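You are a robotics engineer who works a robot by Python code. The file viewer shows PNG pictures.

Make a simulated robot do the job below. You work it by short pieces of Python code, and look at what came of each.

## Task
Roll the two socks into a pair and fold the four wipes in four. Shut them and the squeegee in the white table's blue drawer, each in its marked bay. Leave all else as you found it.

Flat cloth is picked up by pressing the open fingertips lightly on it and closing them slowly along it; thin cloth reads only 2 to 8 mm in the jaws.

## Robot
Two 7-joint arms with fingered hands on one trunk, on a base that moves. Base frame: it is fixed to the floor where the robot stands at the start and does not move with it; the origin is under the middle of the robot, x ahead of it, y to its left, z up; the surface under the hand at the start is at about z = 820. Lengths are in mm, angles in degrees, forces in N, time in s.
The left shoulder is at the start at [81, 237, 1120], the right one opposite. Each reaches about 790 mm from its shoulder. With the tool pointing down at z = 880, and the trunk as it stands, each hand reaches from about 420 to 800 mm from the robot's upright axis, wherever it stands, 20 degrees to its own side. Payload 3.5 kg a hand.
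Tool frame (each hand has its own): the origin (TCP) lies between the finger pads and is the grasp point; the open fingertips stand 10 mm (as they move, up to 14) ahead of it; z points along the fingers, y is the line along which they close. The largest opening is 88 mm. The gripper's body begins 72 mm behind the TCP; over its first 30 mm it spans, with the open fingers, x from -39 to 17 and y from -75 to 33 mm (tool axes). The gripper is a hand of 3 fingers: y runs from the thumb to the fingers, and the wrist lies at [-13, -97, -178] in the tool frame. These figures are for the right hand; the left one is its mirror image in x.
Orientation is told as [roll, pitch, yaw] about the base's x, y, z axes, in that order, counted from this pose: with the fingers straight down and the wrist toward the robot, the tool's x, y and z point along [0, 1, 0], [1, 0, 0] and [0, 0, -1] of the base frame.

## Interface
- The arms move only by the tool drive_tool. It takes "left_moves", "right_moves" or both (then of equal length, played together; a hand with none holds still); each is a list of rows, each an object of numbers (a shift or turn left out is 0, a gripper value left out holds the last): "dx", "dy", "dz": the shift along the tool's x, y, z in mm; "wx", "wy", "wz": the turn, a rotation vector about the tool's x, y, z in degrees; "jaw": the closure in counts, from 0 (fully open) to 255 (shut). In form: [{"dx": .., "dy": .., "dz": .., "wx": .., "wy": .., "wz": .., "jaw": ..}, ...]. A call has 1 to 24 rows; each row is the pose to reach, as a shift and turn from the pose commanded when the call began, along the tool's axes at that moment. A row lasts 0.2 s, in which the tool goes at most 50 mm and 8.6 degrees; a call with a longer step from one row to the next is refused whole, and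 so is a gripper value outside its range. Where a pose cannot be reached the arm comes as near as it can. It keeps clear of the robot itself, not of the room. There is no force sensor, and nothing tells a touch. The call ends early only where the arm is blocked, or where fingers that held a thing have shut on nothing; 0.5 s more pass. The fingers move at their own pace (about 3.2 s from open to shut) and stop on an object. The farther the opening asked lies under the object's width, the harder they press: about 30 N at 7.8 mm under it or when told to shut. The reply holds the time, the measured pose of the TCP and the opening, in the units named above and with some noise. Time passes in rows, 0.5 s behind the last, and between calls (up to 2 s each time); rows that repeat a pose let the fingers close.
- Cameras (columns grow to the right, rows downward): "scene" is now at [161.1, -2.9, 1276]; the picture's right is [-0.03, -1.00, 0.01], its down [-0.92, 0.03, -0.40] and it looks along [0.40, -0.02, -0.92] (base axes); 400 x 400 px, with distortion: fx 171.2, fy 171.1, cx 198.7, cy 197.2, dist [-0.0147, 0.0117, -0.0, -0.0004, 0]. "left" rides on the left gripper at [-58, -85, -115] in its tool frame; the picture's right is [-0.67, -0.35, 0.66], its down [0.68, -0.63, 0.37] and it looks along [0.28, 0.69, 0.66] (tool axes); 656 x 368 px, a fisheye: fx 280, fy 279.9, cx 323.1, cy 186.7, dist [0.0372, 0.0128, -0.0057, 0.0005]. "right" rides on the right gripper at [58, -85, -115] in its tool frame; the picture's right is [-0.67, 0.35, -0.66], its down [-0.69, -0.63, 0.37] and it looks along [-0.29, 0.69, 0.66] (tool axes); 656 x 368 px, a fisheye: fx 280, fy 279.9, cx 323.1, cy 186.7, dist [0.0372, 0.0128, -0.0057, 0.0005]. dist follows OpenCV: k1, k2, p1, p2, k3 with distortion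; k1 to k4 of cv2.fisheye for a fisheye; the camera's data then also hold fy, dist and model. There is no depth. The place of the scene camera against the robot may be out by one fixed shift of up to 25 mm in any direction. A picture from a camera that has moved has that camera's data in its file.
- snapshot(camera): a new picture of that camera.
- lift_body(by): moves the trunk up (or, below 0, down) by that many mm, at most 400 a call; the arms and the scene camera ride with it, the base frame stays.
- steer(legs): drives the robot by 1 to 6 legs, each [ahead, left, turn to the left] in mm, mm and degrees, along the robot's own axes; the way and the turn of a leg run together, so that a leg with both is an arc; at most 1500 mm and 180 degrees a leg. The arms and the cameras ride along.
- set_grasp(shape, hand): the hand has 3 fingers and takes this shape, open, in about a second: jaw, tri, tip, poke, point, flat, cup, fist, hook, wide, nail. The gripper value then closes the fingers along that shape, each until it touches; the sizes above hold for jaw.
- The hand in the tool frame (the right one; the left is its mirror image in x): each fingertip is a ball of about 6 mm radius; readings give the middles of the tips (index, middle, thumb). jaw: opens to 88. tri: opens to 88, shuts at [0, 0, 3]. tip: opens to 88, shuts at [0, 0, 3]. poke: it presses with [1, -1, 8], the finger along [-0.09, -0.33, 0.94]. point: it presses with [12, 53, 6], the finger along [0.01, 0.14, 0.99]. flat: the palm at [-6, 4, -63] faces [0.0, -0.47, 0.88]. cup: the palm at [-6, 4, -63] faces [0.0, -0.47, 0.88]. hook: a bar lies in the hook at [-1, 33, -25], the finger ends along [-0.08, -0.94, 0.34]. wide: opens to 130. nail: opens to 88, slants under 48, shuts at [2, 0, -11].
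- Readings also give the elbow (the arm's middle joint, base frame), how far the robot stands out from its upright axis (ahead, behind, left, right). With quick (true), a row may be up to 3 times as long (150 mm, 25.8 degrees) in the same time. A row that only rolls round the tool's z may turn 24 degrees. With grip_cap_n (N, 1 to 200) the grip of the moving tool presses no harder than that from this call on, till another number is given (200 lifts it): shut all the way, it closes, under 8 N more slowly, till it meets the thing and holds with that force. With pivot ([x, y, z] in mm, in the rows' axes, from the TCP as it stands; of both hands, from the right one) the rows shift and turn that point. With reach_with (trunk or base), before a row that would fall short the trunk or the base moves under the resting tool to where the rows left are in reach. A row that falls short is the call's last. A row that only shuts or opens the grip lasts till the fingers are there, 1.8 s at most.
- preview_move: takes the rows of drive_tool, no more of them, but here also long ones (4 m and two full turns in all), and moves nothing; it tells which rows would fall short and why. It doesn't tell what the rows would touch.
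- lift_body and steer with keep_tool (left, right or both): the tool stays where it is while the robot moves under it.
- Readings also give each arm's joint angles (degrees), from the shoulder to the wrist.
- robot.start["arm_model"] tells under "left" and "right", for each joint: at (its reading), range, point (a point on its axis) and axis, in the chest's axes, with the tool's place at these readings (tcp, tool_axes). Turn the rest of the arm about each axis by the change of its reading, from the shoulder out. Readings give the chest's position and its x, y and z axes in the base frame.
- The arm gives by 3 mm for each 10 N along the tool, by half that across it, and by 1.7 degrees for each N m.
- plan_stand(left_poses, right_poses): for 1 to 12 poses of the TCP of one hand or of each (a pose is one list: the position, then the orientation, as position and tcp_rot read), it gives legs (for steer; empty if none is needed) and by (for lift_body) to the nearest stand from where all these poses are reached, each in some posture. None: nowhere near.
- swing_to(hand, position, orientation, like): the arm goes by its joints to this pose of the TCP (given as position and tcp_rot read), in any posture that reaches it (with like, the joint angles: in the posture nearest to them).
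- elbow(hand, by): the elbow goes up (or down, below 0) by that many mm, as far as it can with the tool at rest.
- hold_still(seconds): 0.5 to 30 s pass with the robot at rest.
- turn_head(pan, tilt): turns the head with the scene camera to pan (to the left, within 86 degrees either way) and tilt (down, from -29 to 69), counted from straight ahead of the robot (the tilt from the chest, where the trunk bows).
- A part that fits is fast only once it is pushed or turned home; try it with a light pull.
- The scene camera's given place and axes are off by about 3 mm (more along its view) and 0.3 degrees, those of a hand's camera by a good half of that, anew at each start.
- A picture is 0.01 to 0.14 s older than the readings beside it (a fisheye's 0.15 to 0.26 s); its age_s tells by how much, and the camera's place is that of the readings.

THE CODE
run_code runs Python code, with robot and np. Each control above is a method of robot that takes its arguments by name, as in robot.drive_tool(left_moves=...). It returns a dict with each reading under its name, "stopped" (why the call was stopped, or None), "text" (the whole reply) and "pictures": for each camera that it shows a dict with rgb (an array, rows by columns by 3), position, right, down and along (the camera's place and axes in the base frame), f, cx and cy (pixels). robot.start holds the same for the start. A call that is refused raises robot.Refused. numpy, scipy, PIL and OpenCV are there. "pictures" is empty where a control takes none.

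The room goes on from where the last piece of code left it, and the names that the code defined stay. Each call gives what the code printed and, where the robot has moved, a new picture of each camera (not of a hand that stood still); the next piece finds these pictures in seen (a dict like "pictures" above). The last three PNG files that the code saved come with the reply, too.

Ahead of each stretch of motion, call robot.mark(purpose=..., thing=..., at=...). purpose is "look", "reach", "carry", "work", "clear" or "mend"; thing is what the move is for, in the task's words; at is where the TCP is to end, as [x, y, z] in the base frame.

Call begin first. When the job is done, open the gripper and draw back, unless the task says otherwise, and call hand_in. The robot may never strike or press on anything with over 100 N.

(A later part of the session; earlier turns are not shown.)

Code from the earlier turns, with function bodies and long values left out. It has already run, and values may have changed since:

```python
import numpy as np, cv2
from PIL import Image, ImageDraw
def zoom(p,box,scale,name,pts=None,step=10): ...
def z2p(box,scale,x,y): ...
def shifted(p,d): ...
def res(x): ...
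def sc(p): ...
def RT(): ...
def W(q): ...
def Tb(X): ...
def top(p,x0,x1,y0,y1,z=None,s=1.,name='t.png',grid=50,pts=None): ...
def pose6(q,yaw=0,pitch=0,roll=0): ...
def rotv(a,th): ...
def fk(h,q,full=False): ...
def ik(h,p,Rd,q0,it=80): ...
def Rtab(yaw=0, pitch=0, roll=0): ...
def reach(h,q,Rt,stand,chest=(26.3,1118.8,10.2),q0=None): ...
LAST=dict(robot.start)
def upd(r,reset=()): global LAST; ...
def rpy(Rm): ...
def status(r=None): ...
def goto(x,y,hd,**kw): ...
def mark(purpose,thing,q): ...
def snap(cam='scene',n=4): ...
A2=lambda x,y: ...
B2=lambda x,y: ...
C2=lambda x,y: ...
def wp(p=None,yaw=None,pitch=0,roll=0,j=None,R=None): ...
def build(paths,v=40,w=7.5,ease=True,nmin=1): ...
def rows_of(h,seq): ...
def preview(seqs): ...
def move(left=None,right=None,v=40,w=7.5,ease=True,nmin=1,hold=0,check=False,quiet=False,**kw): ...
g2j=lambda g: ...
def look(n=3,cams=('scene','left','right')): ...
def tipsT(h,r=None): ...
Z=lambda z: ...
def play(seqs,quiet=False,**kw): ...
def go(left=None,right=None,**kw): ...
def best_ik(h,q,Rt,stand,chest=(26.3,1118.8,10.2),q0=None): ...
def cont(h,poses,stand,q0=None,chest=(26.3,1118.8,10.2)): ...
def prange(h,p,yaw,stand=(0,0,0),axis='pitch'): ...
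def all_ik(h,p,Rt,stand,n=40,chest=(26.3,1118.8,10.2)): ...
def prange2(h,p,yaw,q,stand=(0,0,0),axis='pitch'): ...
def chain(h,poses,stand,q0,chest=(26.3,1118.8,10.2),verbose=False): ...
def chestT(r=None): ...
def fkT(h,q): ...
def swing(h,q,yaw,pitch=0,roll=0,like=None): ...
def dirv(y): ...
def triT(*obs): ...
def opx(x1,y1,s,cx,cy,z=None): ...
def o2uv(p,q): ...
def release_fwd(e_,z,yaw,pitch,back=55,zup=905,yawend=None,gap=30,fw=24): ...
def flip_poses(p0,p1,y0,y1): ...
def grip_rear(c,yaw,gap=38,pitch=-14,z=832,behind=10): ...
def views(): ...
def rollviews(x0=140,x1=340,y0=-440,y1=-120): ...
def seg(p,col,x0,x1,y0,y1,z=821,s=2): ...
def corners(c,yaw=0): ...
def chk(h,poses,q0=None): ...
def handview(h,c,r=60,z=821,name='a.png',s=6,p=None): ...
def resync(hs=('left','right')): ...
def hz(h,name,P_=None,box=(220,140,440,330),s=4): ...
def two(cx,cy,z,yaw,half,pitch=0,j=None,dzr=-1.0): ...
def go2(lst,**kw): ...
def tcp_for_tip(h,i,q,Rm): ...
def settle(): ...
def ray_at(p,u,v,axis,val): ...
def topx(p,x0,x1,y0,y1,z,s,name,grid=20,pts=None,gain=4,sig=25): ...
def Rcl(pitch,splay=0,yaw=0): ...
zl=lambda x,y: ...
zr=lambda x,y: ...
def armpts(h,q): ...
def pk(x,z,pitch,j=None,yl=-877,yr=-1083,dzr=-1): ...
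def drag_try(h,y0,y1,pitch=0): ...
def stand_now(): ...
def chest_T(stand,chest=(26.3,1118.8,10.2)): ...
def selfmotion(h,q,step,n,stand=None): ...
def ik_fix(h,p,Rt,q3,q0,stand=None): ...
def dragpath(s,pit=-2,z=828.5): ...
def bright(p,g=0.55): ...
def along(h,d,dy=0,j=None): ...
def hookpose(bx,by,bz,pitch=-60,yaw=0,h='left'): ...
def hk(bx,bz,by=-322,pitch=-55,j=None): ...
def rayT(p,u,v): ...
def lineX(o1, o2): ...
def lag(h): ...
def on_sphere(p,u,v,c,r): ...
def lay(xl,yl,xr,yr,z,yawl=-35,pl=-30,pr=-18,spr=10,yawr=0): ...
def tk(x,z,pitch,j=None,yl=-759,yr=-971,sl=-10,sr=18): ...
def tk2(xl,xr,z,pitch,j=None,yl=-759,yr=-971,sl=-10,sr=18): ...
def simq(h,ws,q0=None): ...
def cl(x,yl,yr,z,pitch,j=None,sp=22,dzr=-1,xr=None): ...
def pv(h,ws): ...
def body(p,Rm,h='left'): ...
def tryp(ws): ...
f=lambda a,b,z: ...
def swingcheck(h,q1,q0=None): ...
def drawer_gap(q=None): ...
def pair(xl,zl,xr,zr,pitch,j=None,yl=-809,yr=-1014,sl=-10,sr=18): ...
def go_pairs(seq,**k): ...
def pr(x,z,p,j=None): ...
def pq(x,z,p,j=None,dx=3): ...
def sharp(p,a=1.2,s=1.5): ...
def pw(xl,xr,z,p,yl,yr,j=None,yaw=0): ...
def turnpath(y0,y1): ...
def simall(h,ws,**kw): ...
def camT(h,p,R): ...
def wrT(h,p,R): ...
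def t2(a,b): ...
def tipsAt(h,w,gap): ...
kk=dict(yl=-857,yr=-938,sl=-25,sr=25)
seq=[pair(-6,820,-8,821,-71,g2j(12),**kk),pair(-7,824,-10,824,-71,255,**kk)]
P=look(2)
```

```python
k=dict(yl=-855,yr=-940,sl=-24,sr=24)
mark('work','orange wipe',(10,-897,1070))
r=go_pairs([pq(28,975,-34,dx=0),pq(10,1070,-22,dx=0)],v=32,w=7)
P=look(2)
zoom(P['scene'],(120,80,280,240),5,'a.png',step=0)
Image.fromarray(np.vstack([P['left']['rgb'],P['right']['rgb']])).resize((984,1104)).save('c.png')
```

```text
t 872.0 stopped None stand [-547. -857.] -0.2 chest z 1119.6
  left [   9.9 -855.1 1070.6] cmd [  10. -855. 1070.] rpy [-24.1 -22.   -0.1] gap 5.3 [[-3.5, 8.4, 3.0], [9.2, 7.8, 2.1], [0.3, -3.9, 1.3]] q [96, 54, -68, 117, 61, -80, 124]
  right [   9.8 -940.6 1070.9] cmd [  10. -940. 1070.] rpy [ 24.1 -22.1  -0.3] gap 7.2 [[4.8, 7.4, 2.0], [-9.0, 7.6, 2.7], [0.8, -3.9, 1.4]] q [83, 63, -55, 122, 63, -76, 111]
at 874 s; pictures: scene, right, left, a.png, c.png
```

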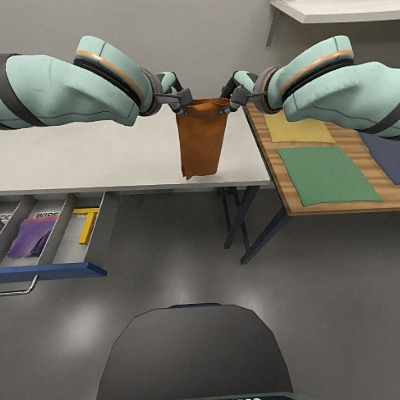

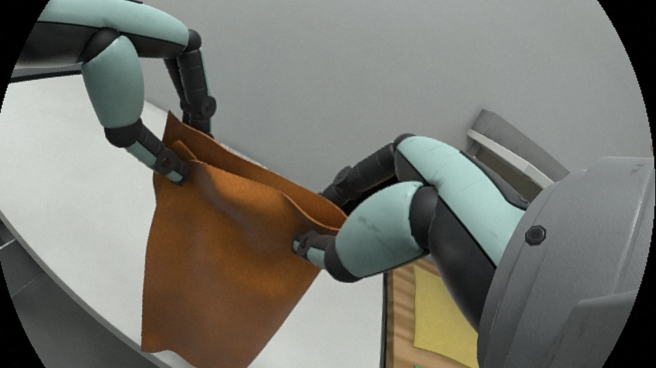

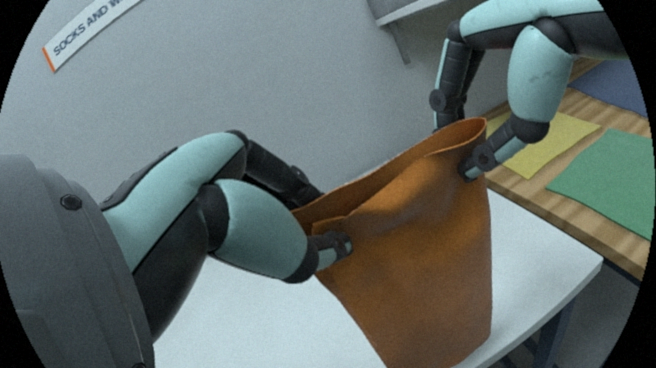

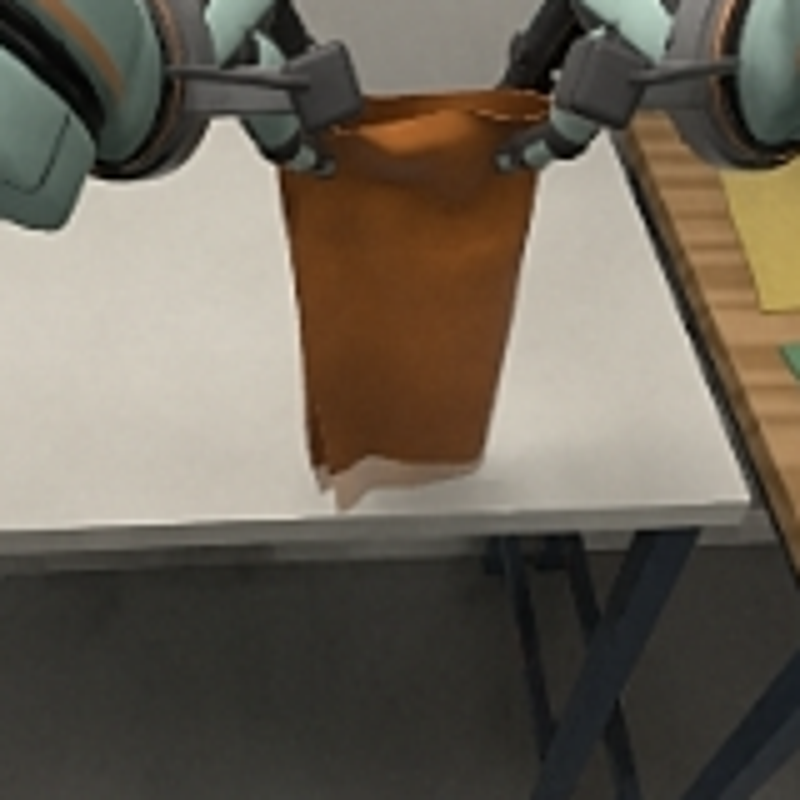

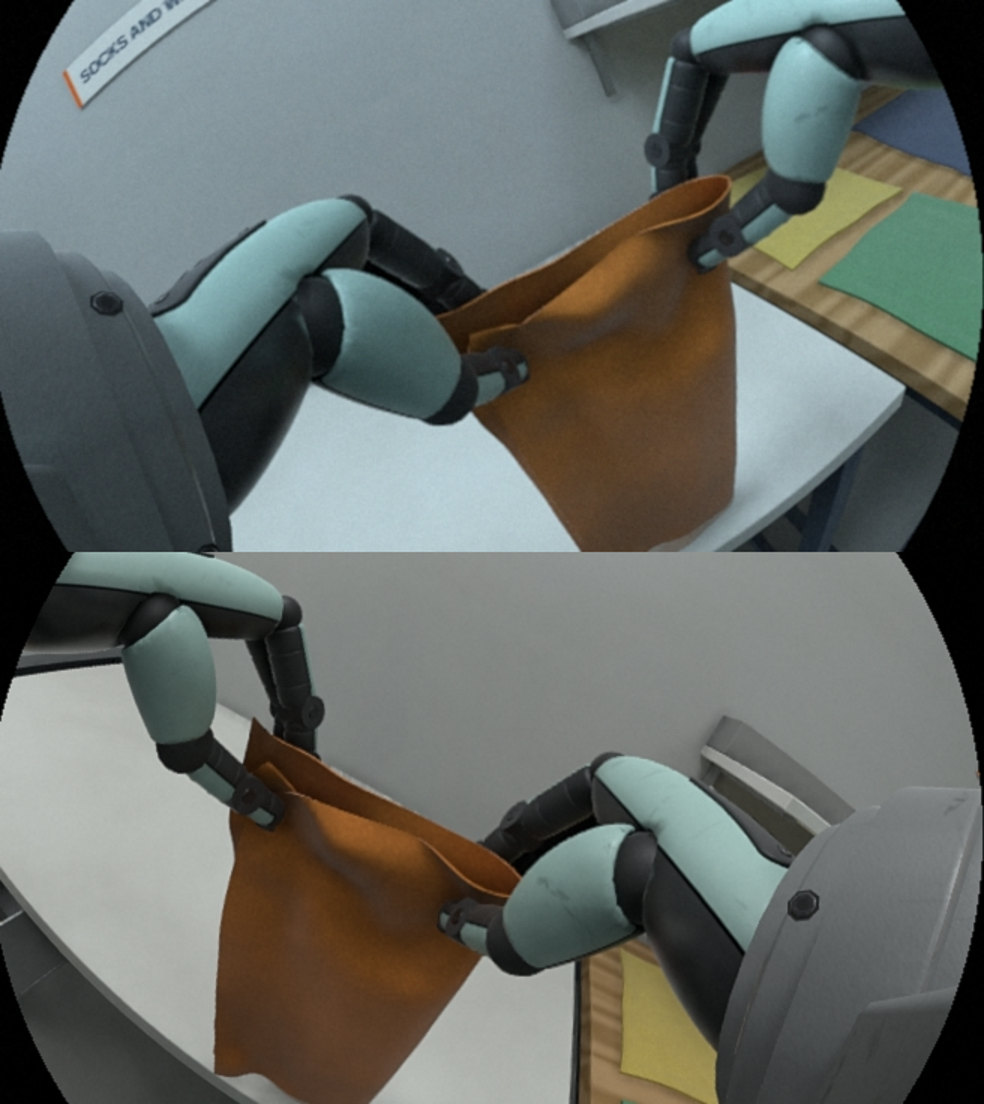

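```python
P=look(6)
print(triT((P['scene'],216.3,173.2),(P['left'],489,331)))
print(triT((P['scene'],182.6,175),(P['right'],143,349)))
zoom(P['scene'],(170,150,230,195),15,'a.png',step=10)
zoom(P['left'],(360,280,520,368),6,'b.png',step=20)
zoom(P['right'],(110,290,290,368),5,'c.png',step=20)
```

```text
(array([  21.1, -950.5,  845. ]), [[-0.3, 0.1], [0.7, -0.8]])
(array([ -12.5, -847. ,  873.8]), [[2.3, 1.2], [-4.2, -7.1]])
at 874 s; pictures: a.png, b.png, c.png
```

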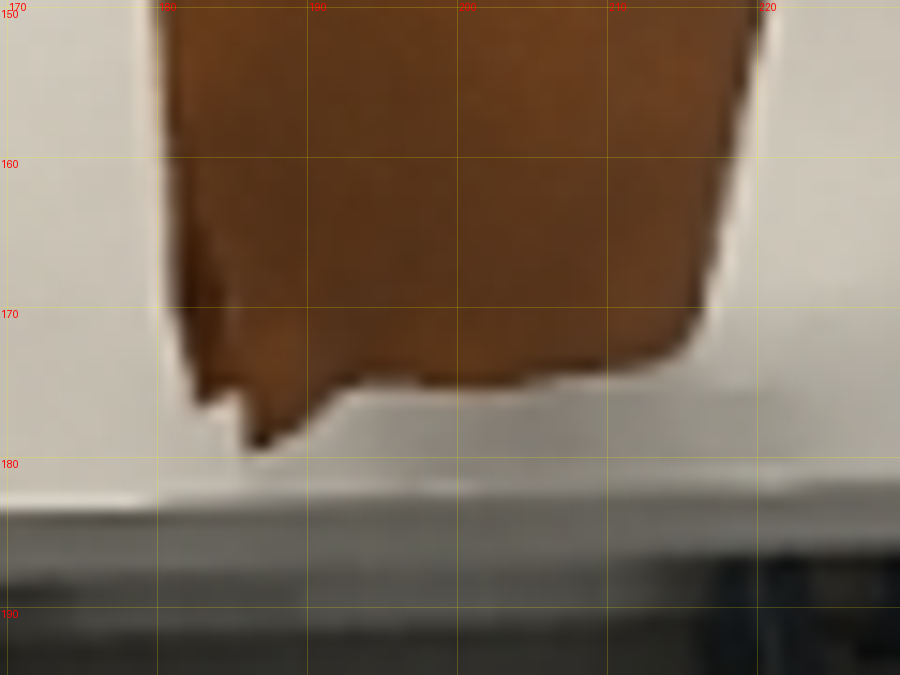

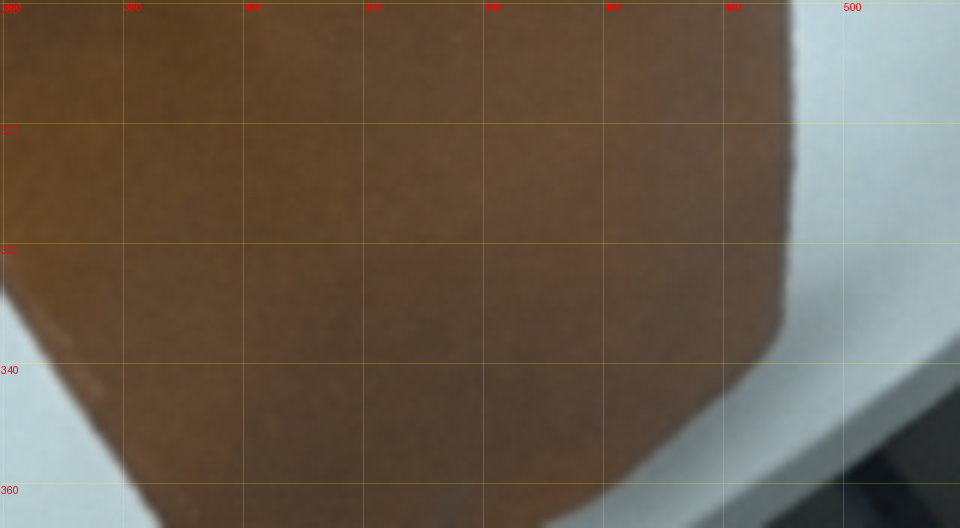

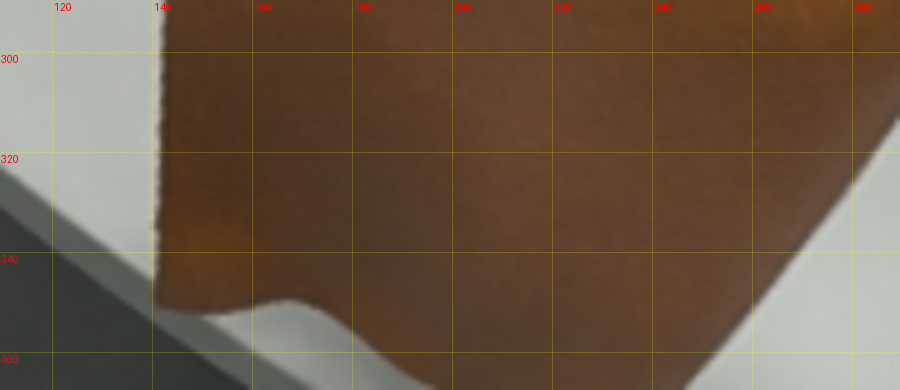

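```python
mark('work','orange wipe',(148,-897,921))
seq=[pq(-32,1026,-22,dx=0),pq(25,1012,-22,dx=0),pq(74,975,-22,dx=0),pq(120,938,-22,dx=0),pq(148,921,-22,dx=0)]
r=go_pairs(seq,v=[20,22,22,20,14],w=6,hold=1)
P=look(3)
top(P['scene'],-100,300,-1100,-700,s=2.2,name='a.png')
Image.fromarray(np.vstack([P['left']['rgb'],P['right']['rgb']])).resize((984,1104)).save('c.png')
```

```text
t 877.6 stopped None stand [-547. -857.] -0.2 chest z 1119.8
  left [ 148.1 -855.5  921.4] cmd [ 148. -855.  921.] rpy [-24.1 -22.1  -0.1] gap 5.3 [[-3.5, 8.4, 3.0], [9.2, 7.8, 2.1], [0.3, -3.9, 1.3]] q [85, 38, -77, 79, 36, -46, 109]
  right [ 148.1 -940.3  922. ] cmd [ 148. -940.  921.] rpy [ 24.1 -22.1  -0.3] gap 7.2 [[4.8, 7.4, 2.0], [-9.0, 7.6, 2.7], [0.8, -3.9, 1.4]] q [75, 46, -64, 84, 40, -44, 93]
at 878 s; pictures: scene, right, left, a.png, c.png
```

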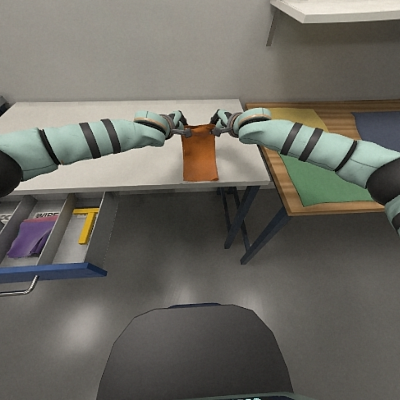

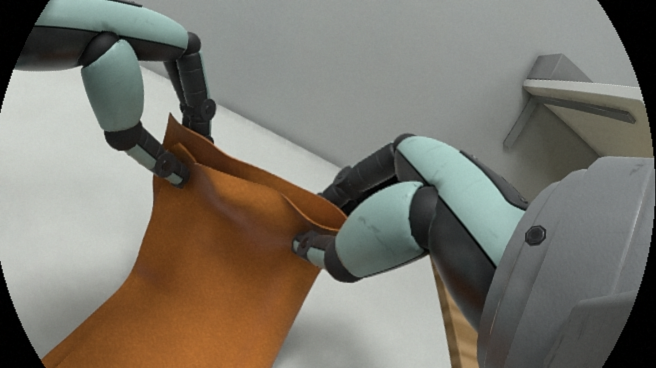

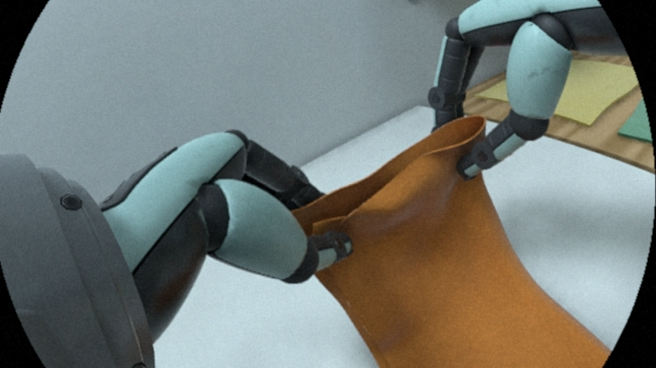

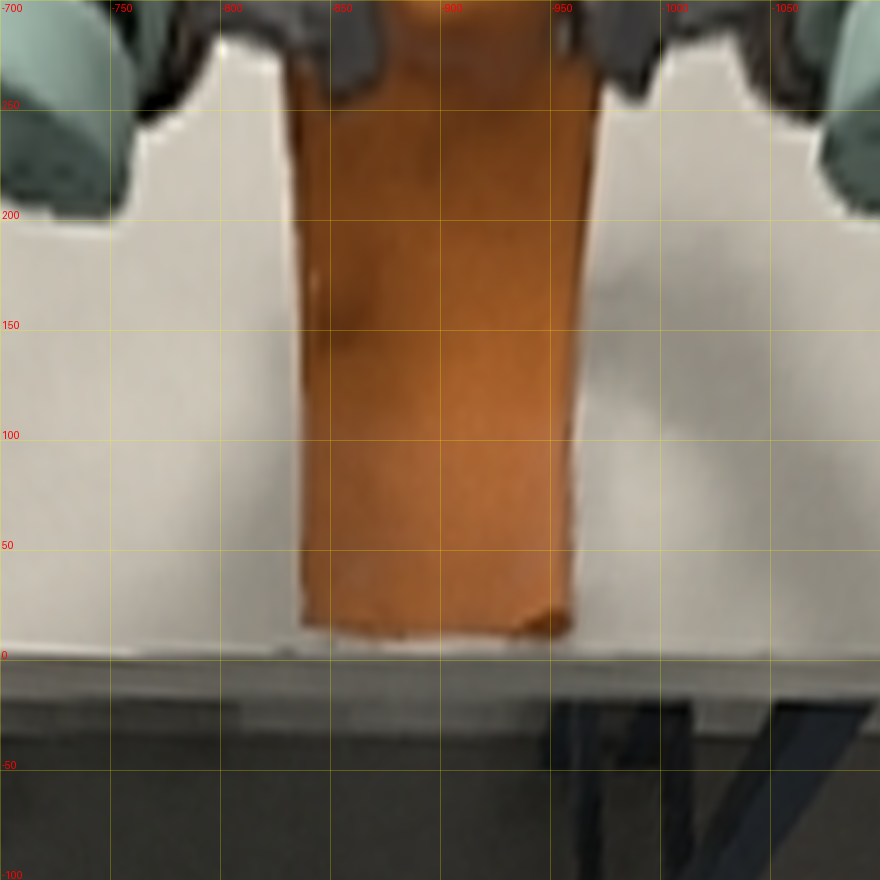

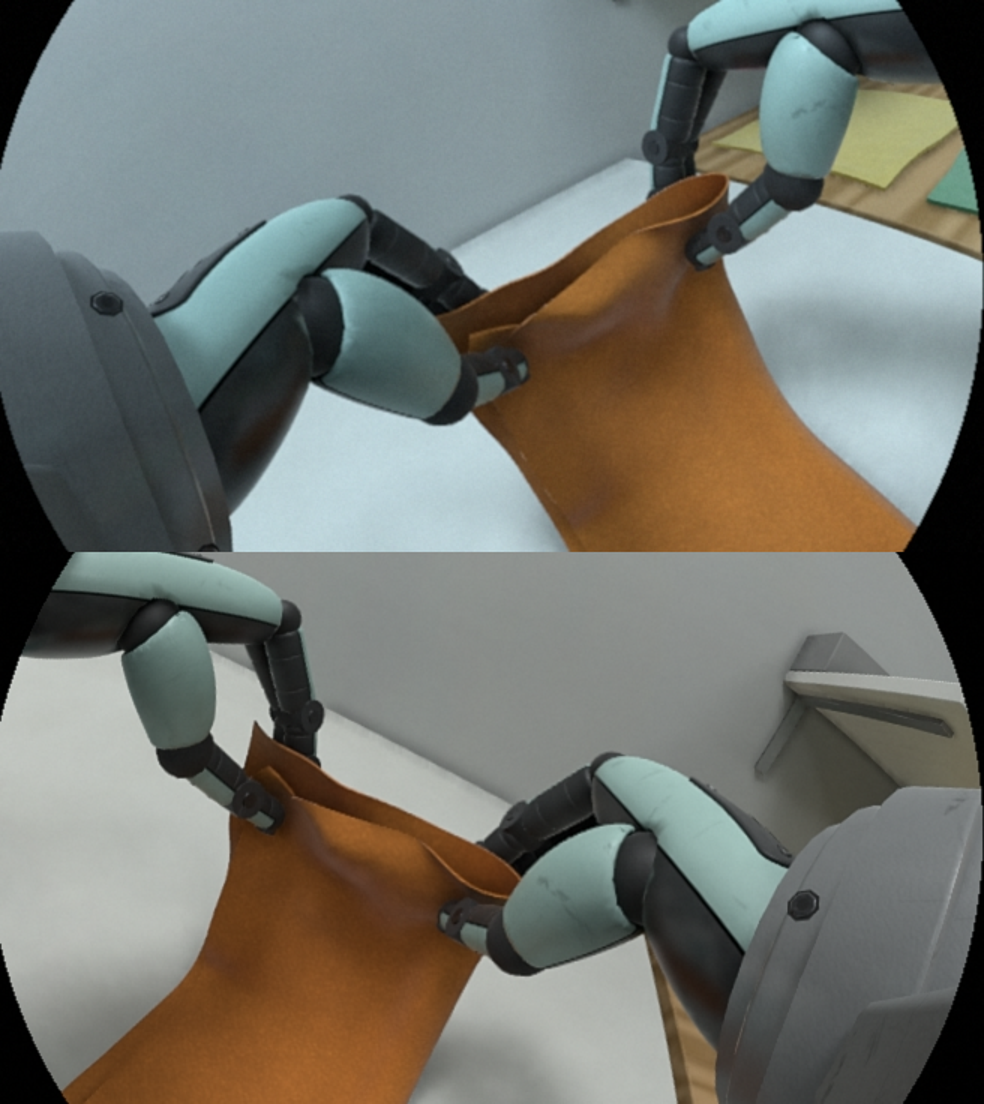

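```python
P=look(8,cams=('scene',))
zoom(P['scene'],(175,160,230,195),16,'a.png',step=0)
topx(P['scene'],-20,100,-1000,-810,823,5,'b.png')
```

```text
at 878 s; pictures: a.png, b.png
```

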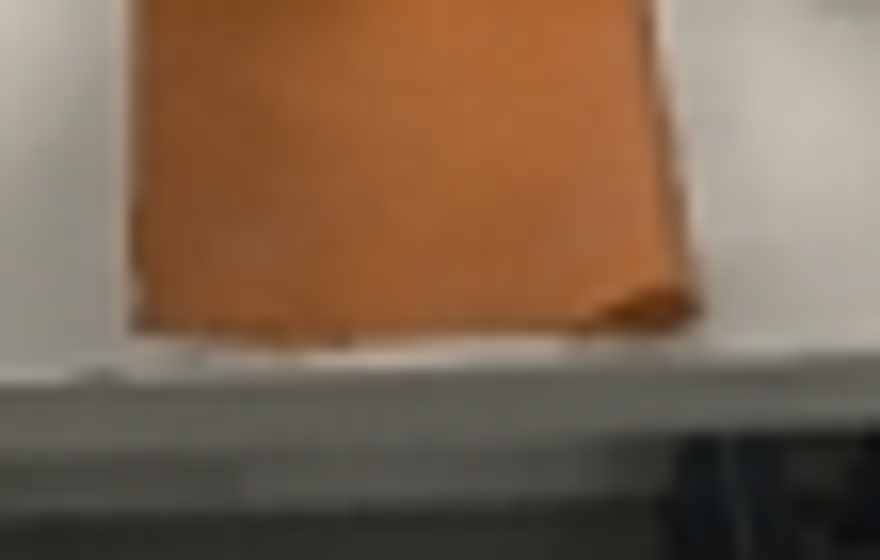

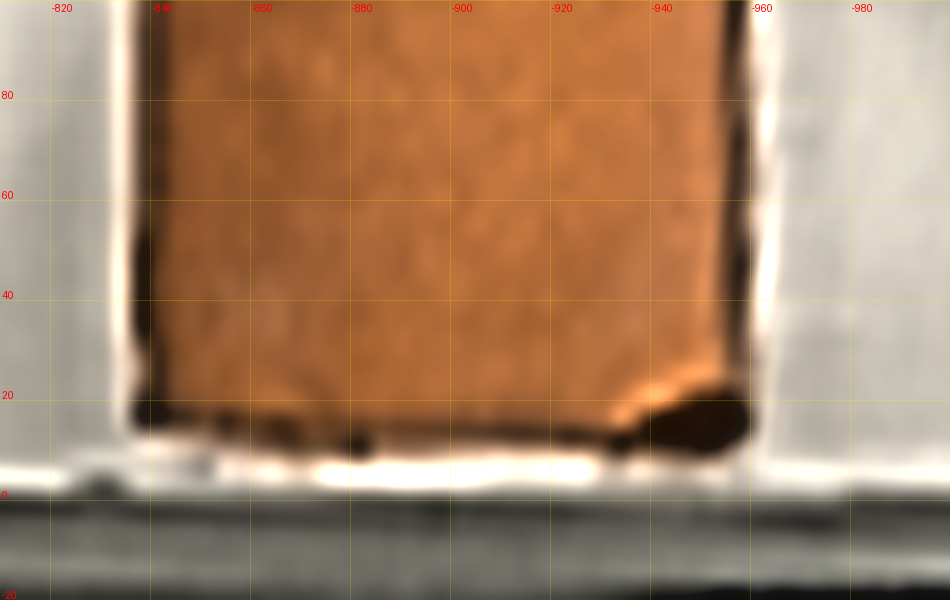

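```python
mark('work','orange wipe',(36,-897,848))
seq=[pq(126,921,-26,dx=0),pq(97,904,-37,dx=0),pq(69,880,-49,dx=0),pq(48,860,-57,dx=0),pq(38,850,-60,dx=0)]
r=go_pairs(seq,v=[16,18,18,14,8],w=6,hold=1)
print(lag('left'),lag('right'),drawer_gap())
P=look(3)
top(P['scene'],-100,200,-1050,-750,s=3,name='a.png')
Image.fromarray(np.vstack([P['left']['rgb'],P['right']['rgb']])).resize((984,1104)).save('c.png')
```

```text
t 880.7 stopped None stand [-547. -857.] -0.2 chest z 1119.4
  left [  37.5 -855.   850. ] cmd [  38. -855.  850.] rpy [-23.9 -60.1  -0. ] gap 5.3 [[-3.5, 8.4, 3.0], [9.2, 7.8, 2.1], [0.3, -3.9, 1.3]] q [54, 34, -74, 94, -40, -68, 144]
  right [  38.3 -940.3  850.5] cmd [  38. -940.  850.] rpy [ 23.7 -60.1   0.2] gap 7.2 [[4.8, 7.4, 2.0], [-8.6, 6.9, 1.9], [0.8, -3.9, 1.4]] q [33, 34, -47, 98, -60, -40, 130]
[-0.5  0.   0. ] [ 0.3 -0.3  0.5] (105, [-252.0, -517.0, 935.0])
at 881 s; pictures: scene, right, left, a.png, c.png
```

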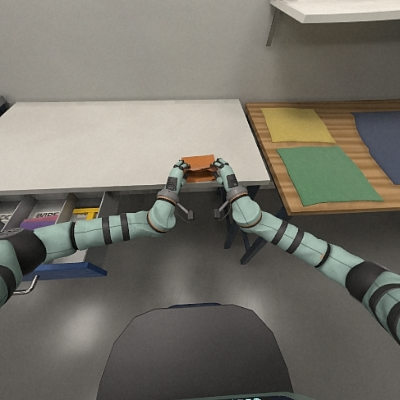

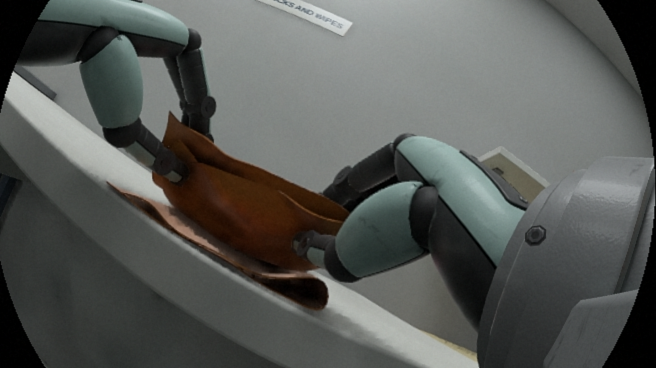

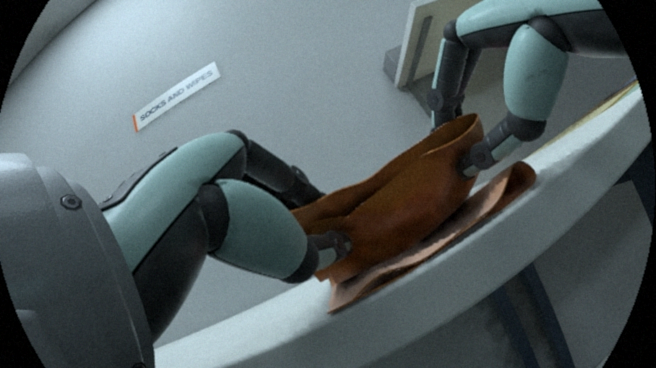

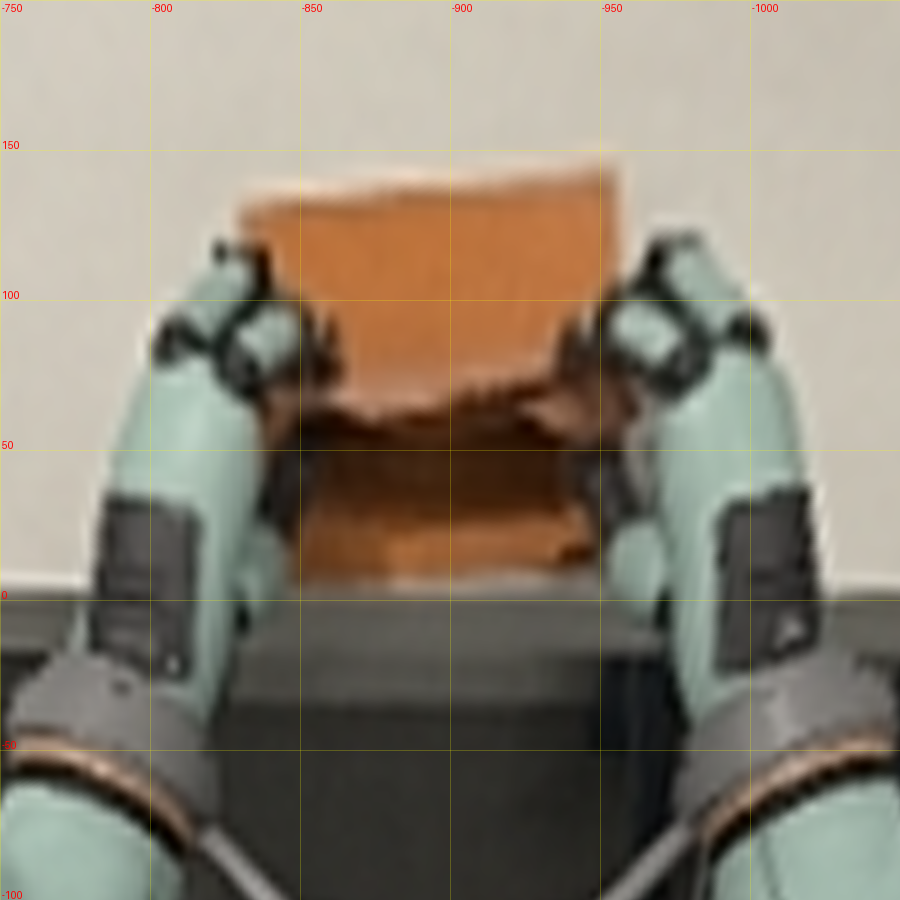

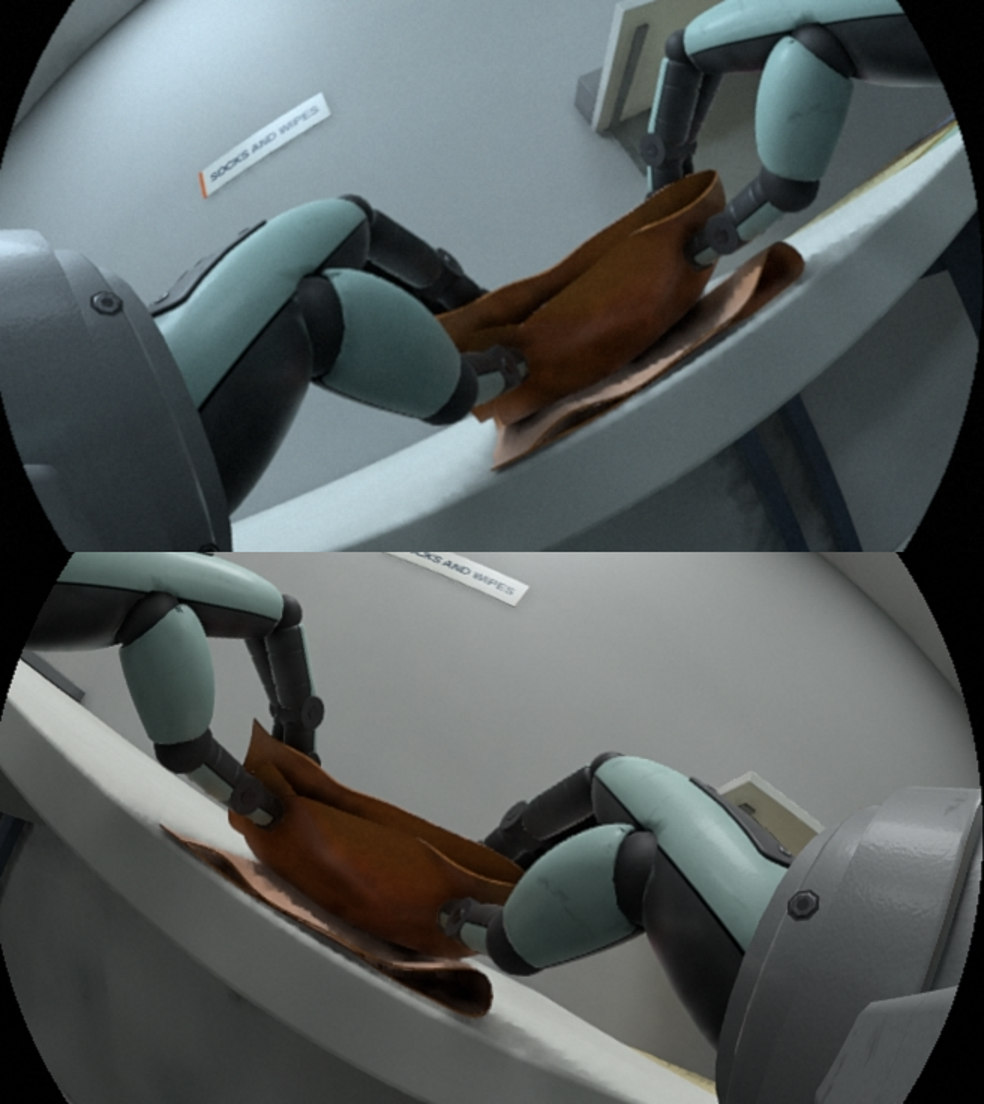

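```python
def t2(a,b): return triT((P['left'],a[0]/1.5,a[1]/1.5),(P['right'],b[0]/1.5,(b[1]-552)/1.5))
print('BL',t2((492,469),(161,825)))
print('BR',t2((803,262),(492,1003)))
print('TL near layer',t2((470,337),(264,765)))
print('TL', ray_at(P['right'],254/1.5,168/1.5,1,-838))
print('TR', ray_at(P['left'],716/1.5,171/1.5,1,-953))
for z in(828,835,842):
    print(z,[np.round(ray_at(P['scene'],u,v,2,z)) for u,v in[(182.5,157),(213.5,154.5)]])
zoom(P['scene'],(165,140,240,195),13,'a.png',step=10)
```

```text
BL (array([   7.4, -837. ,  820.8]), [[0.0, -0.1], [-0.1, 0.0]])
BR (array([   8.1, -959.2,  826.3]), [[-2.0, -3.1], [-2.1, 3.7]])
TL near layer (array([  26.8, -848. ,  860.2]), [[1.2, 2.0], [1.0, -1.9]])
TL [  19. -838.  870.]
TR [  13. -953.  868.]
828 [array([ 125., -837.,  828.]), array([ 134., -955.,  828.])]
835 [array([ 117., -837.,  835.]), array([ 126., -954.,  835.])]
842 [array([ 110., -837.,  842.]), array([ 118., -953.,  842.])]
at 881 s; pictures: a.png
```

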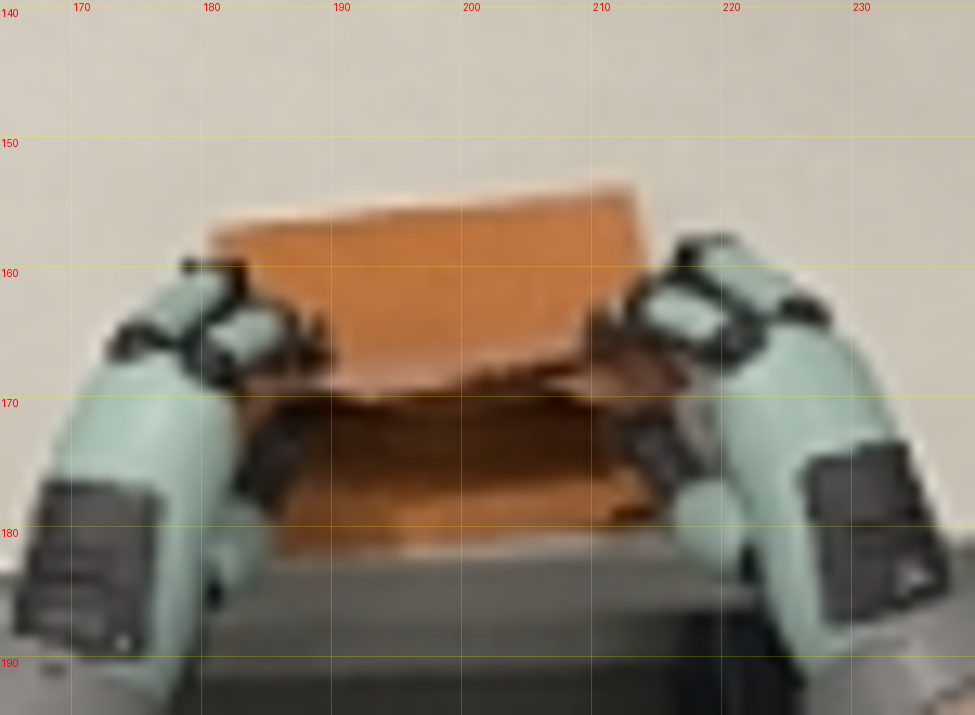

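```python
mark('clear','orange wipe',(30,-1010,870))
s1=pair(40,848,41,849,-61,g2j(22),yl=-855,yr=-940,sl=-24,sr=24)
r=go_pairs([s1],v=5,w=6,hold=1,quiet=True)
print(LAST['left_finger_gap'],LAST['right_finger_gap'])
seq=[pair(39,850,40,852,-61,g2j(24),yl=-835,yr=-960,sl=-24,sr=24),pair(36,853,37,856,-60,g2j(28),yl=-810,yr=-985,sl=-22,sr=22),pair(20,866,30,872,-55,g2j(40),yl=-785,yr=-1010,sl=-16,sr=16)]
r=go_pairs(seq,v=[10,14,20],w=6)
P=look(3)
top(P['scene'],-100,200,-1050,-750,z=826,s=3,name='a.png')
Image.fromarray(np.vstack([P['left']['rgb'],P['right']['rgb']])).resize((984,1104)).save('c.png')
```

```text
21.6 21.6
t 884.8 stopped None stand [-547. -857.] -0.2 chest z 1119.4
  left [  19.7 -785.2  866.3] cmd [  20. -785.  866.] rpy [-16.3 -55.3   0. ] gap 38.4 [[-4.9, 25.8, 4.1], [8.8, 26.4, 3.5], [-0.2, -26.4, 2.0]] q [51, 45, -71, 109, -27, -74, 134]
  right [   30.2 -1010.3   873.7] cmd [   30. -1010.   872.] rpy [ 15.8 -55.2   0.1] gap 39.4 [[4.7, 27.0, 2.5], [-9.7, 26.2, 3.3], [-1.0, -27.2, 2.1]] q [30, 45, -43, 110, -37, -46, 114]
at 885 s; pictures: scene, right, left, a.png, c.png
```

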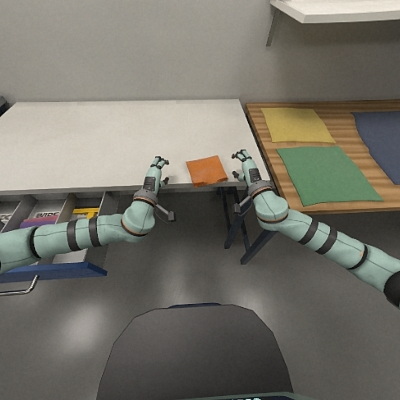

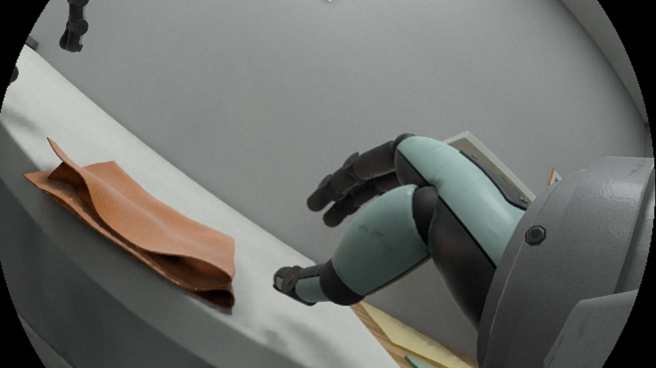

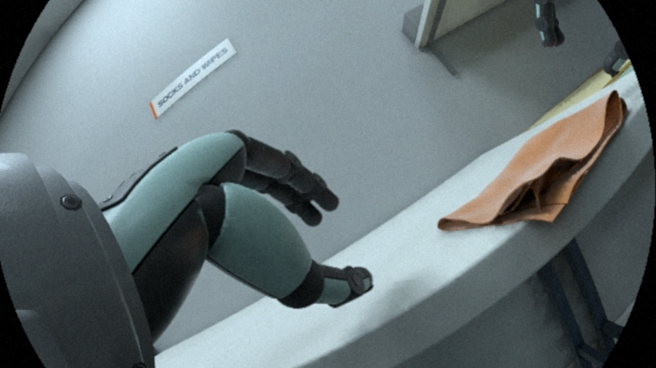

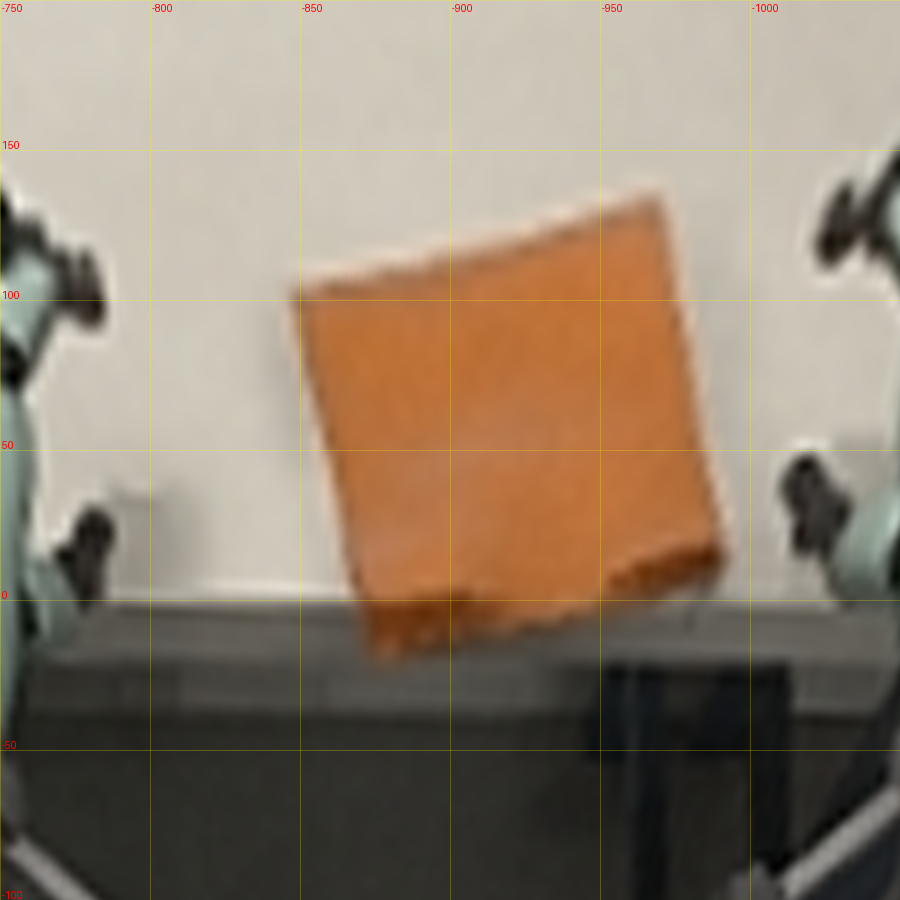

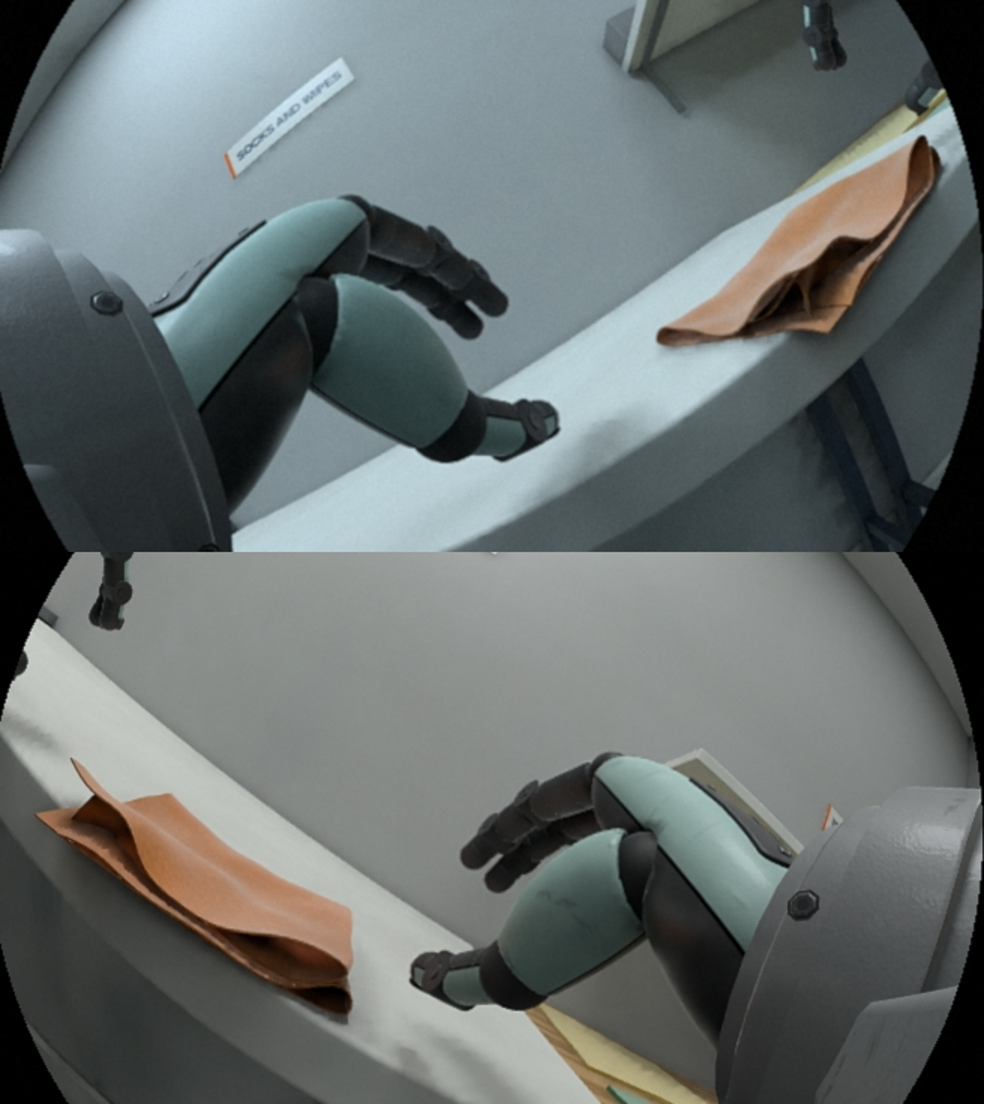

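```python
P=look(6)
def zb(p,box,s,name,g=0.7):
    im=(255*(p['rgb']/255.)**g).astype(np.uint8); zoom(dict(rgb=im),box,s,name,step=20)
zb(P['left'],(420,80,640,250),4.5,'a.png')
zb(P['right'],(10,120,250,320),4.2,'b.png')
topx(P['scene'],-50,160,-1020,-820,826,4.5,'c.png',gain=2)
```

```text
at 885 s; pictures: a.png, b.png, c.png
```

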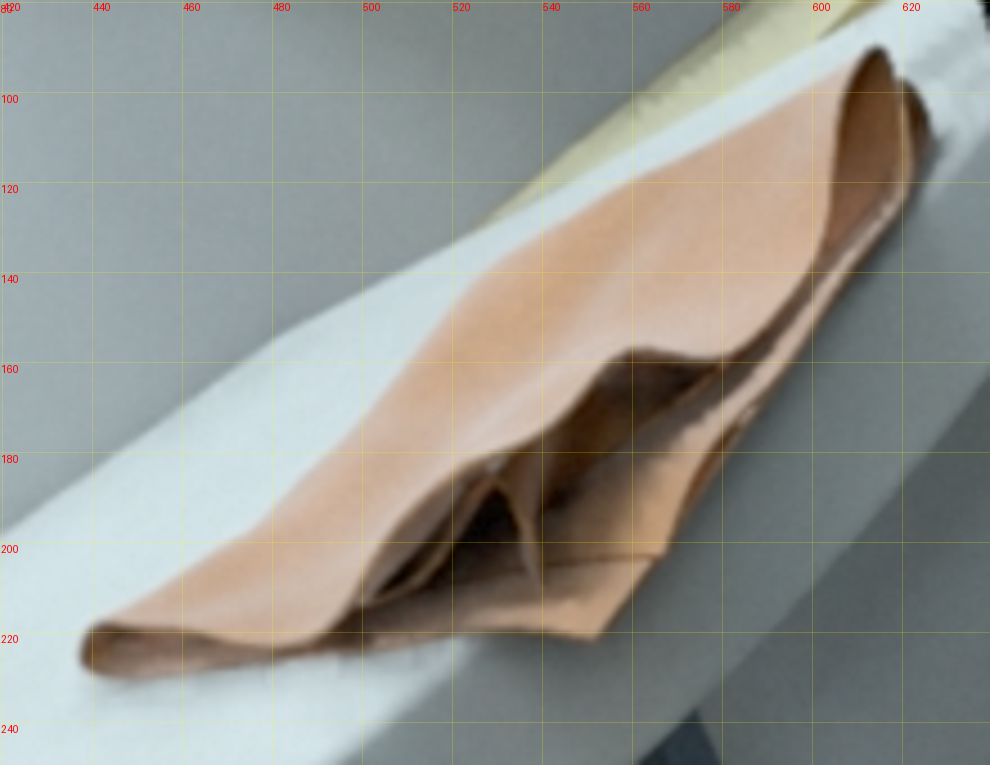

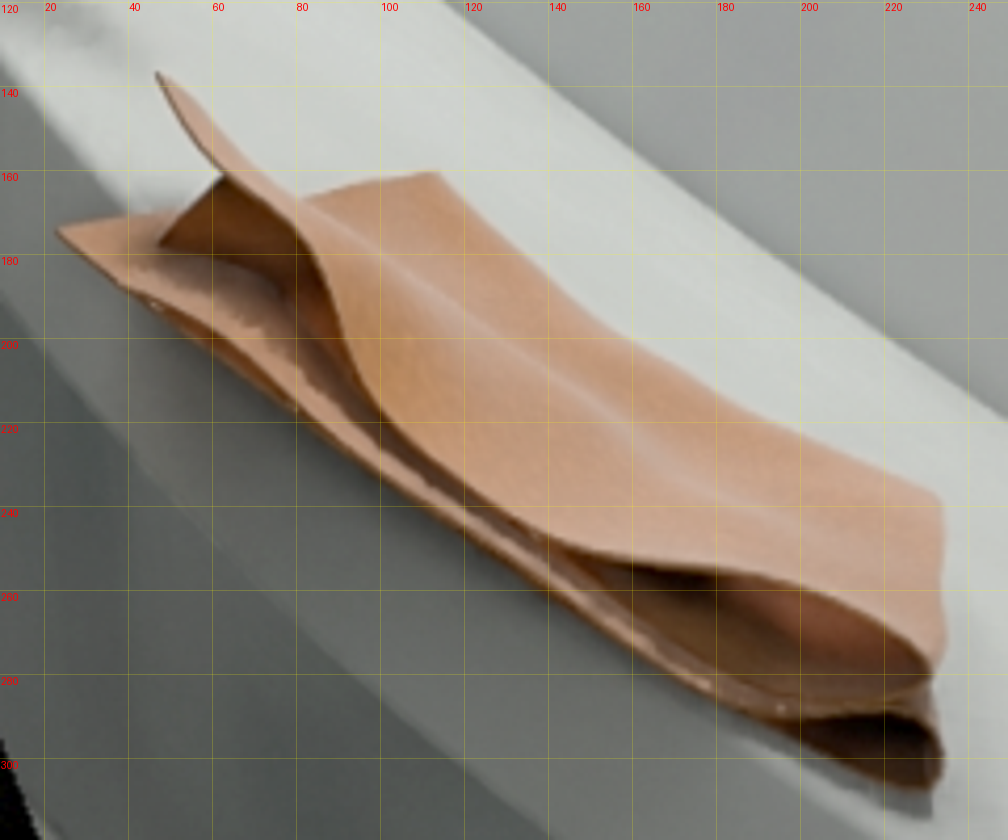

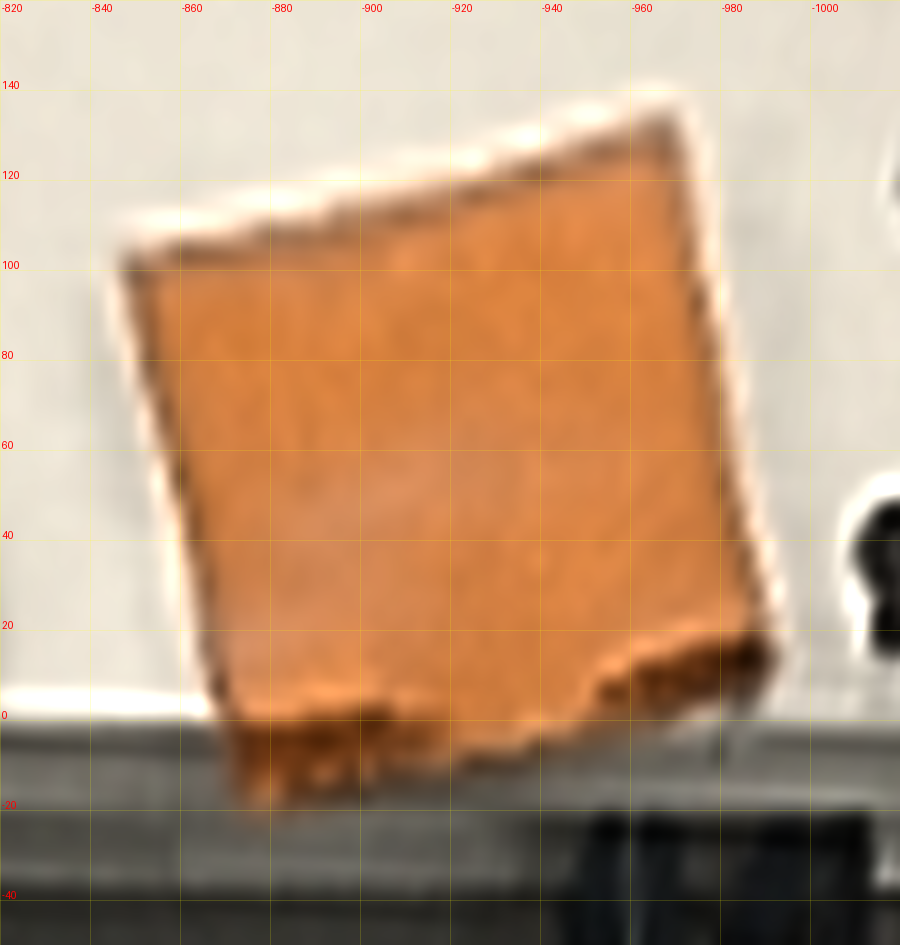

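```python
A=[wp((44,-1006,892),R=Rcl(-32,9,10),j=g2j(46)),wp((62,-955,882),34,-10,j=g2j(52)),wp((69,-920,852),45,-2),wp((69,-920,830),46,-1.4)]
mark('reach','orange wipe',(69,-920,830))
r=go(right=A,v=[30,30,24,14],w=8)
print(lag('right'),np.round(tipsT('right'),1))
P=look(2)
top(P['scene'],-100,200,-1050,-750,z=826,s=3,name='a.png',pts=tipsT('right'))
Image.fromarray(np.vstack([P['left']['rgb'],P['right']['rgb']])).resize((984,1104)).save('c.png')
```

```text
t 887.7 stopped None stand [-547. -857.] -0.2 chest z 1120.4
  left [  19.7 -784.8  866.3] cmd [  20. -785.  866.] rpy [-16.4 -55.3  -0. ] gap 38.4 [[-4.9, 25.8, 4.1], [8.8, 26.4, 3.5], [-0.2, -26.4, 2.0]] q [50, 45, -71, 109, -27, -74, 134]
  right [  69.8 -920.   831.5] cmd [  69. -920.  830.] rpy [-0.  -1.6 45.7] gap 50.4 [[5.2, 30.2, 2.5], [-9.4, 31.6, 2.9], [-1.1, -31.5, 1.1]] q [84, 43, -81, 78, 90, -43, 22]
[ 0.8 -0.   1.5] [[  87.2 -894.7  829.8]
 [  98.6 -903.9  829.5]
 [  48.6 -943.3  829.5]]
at 888 s; pictures: scene, right, a.png, c.png
```

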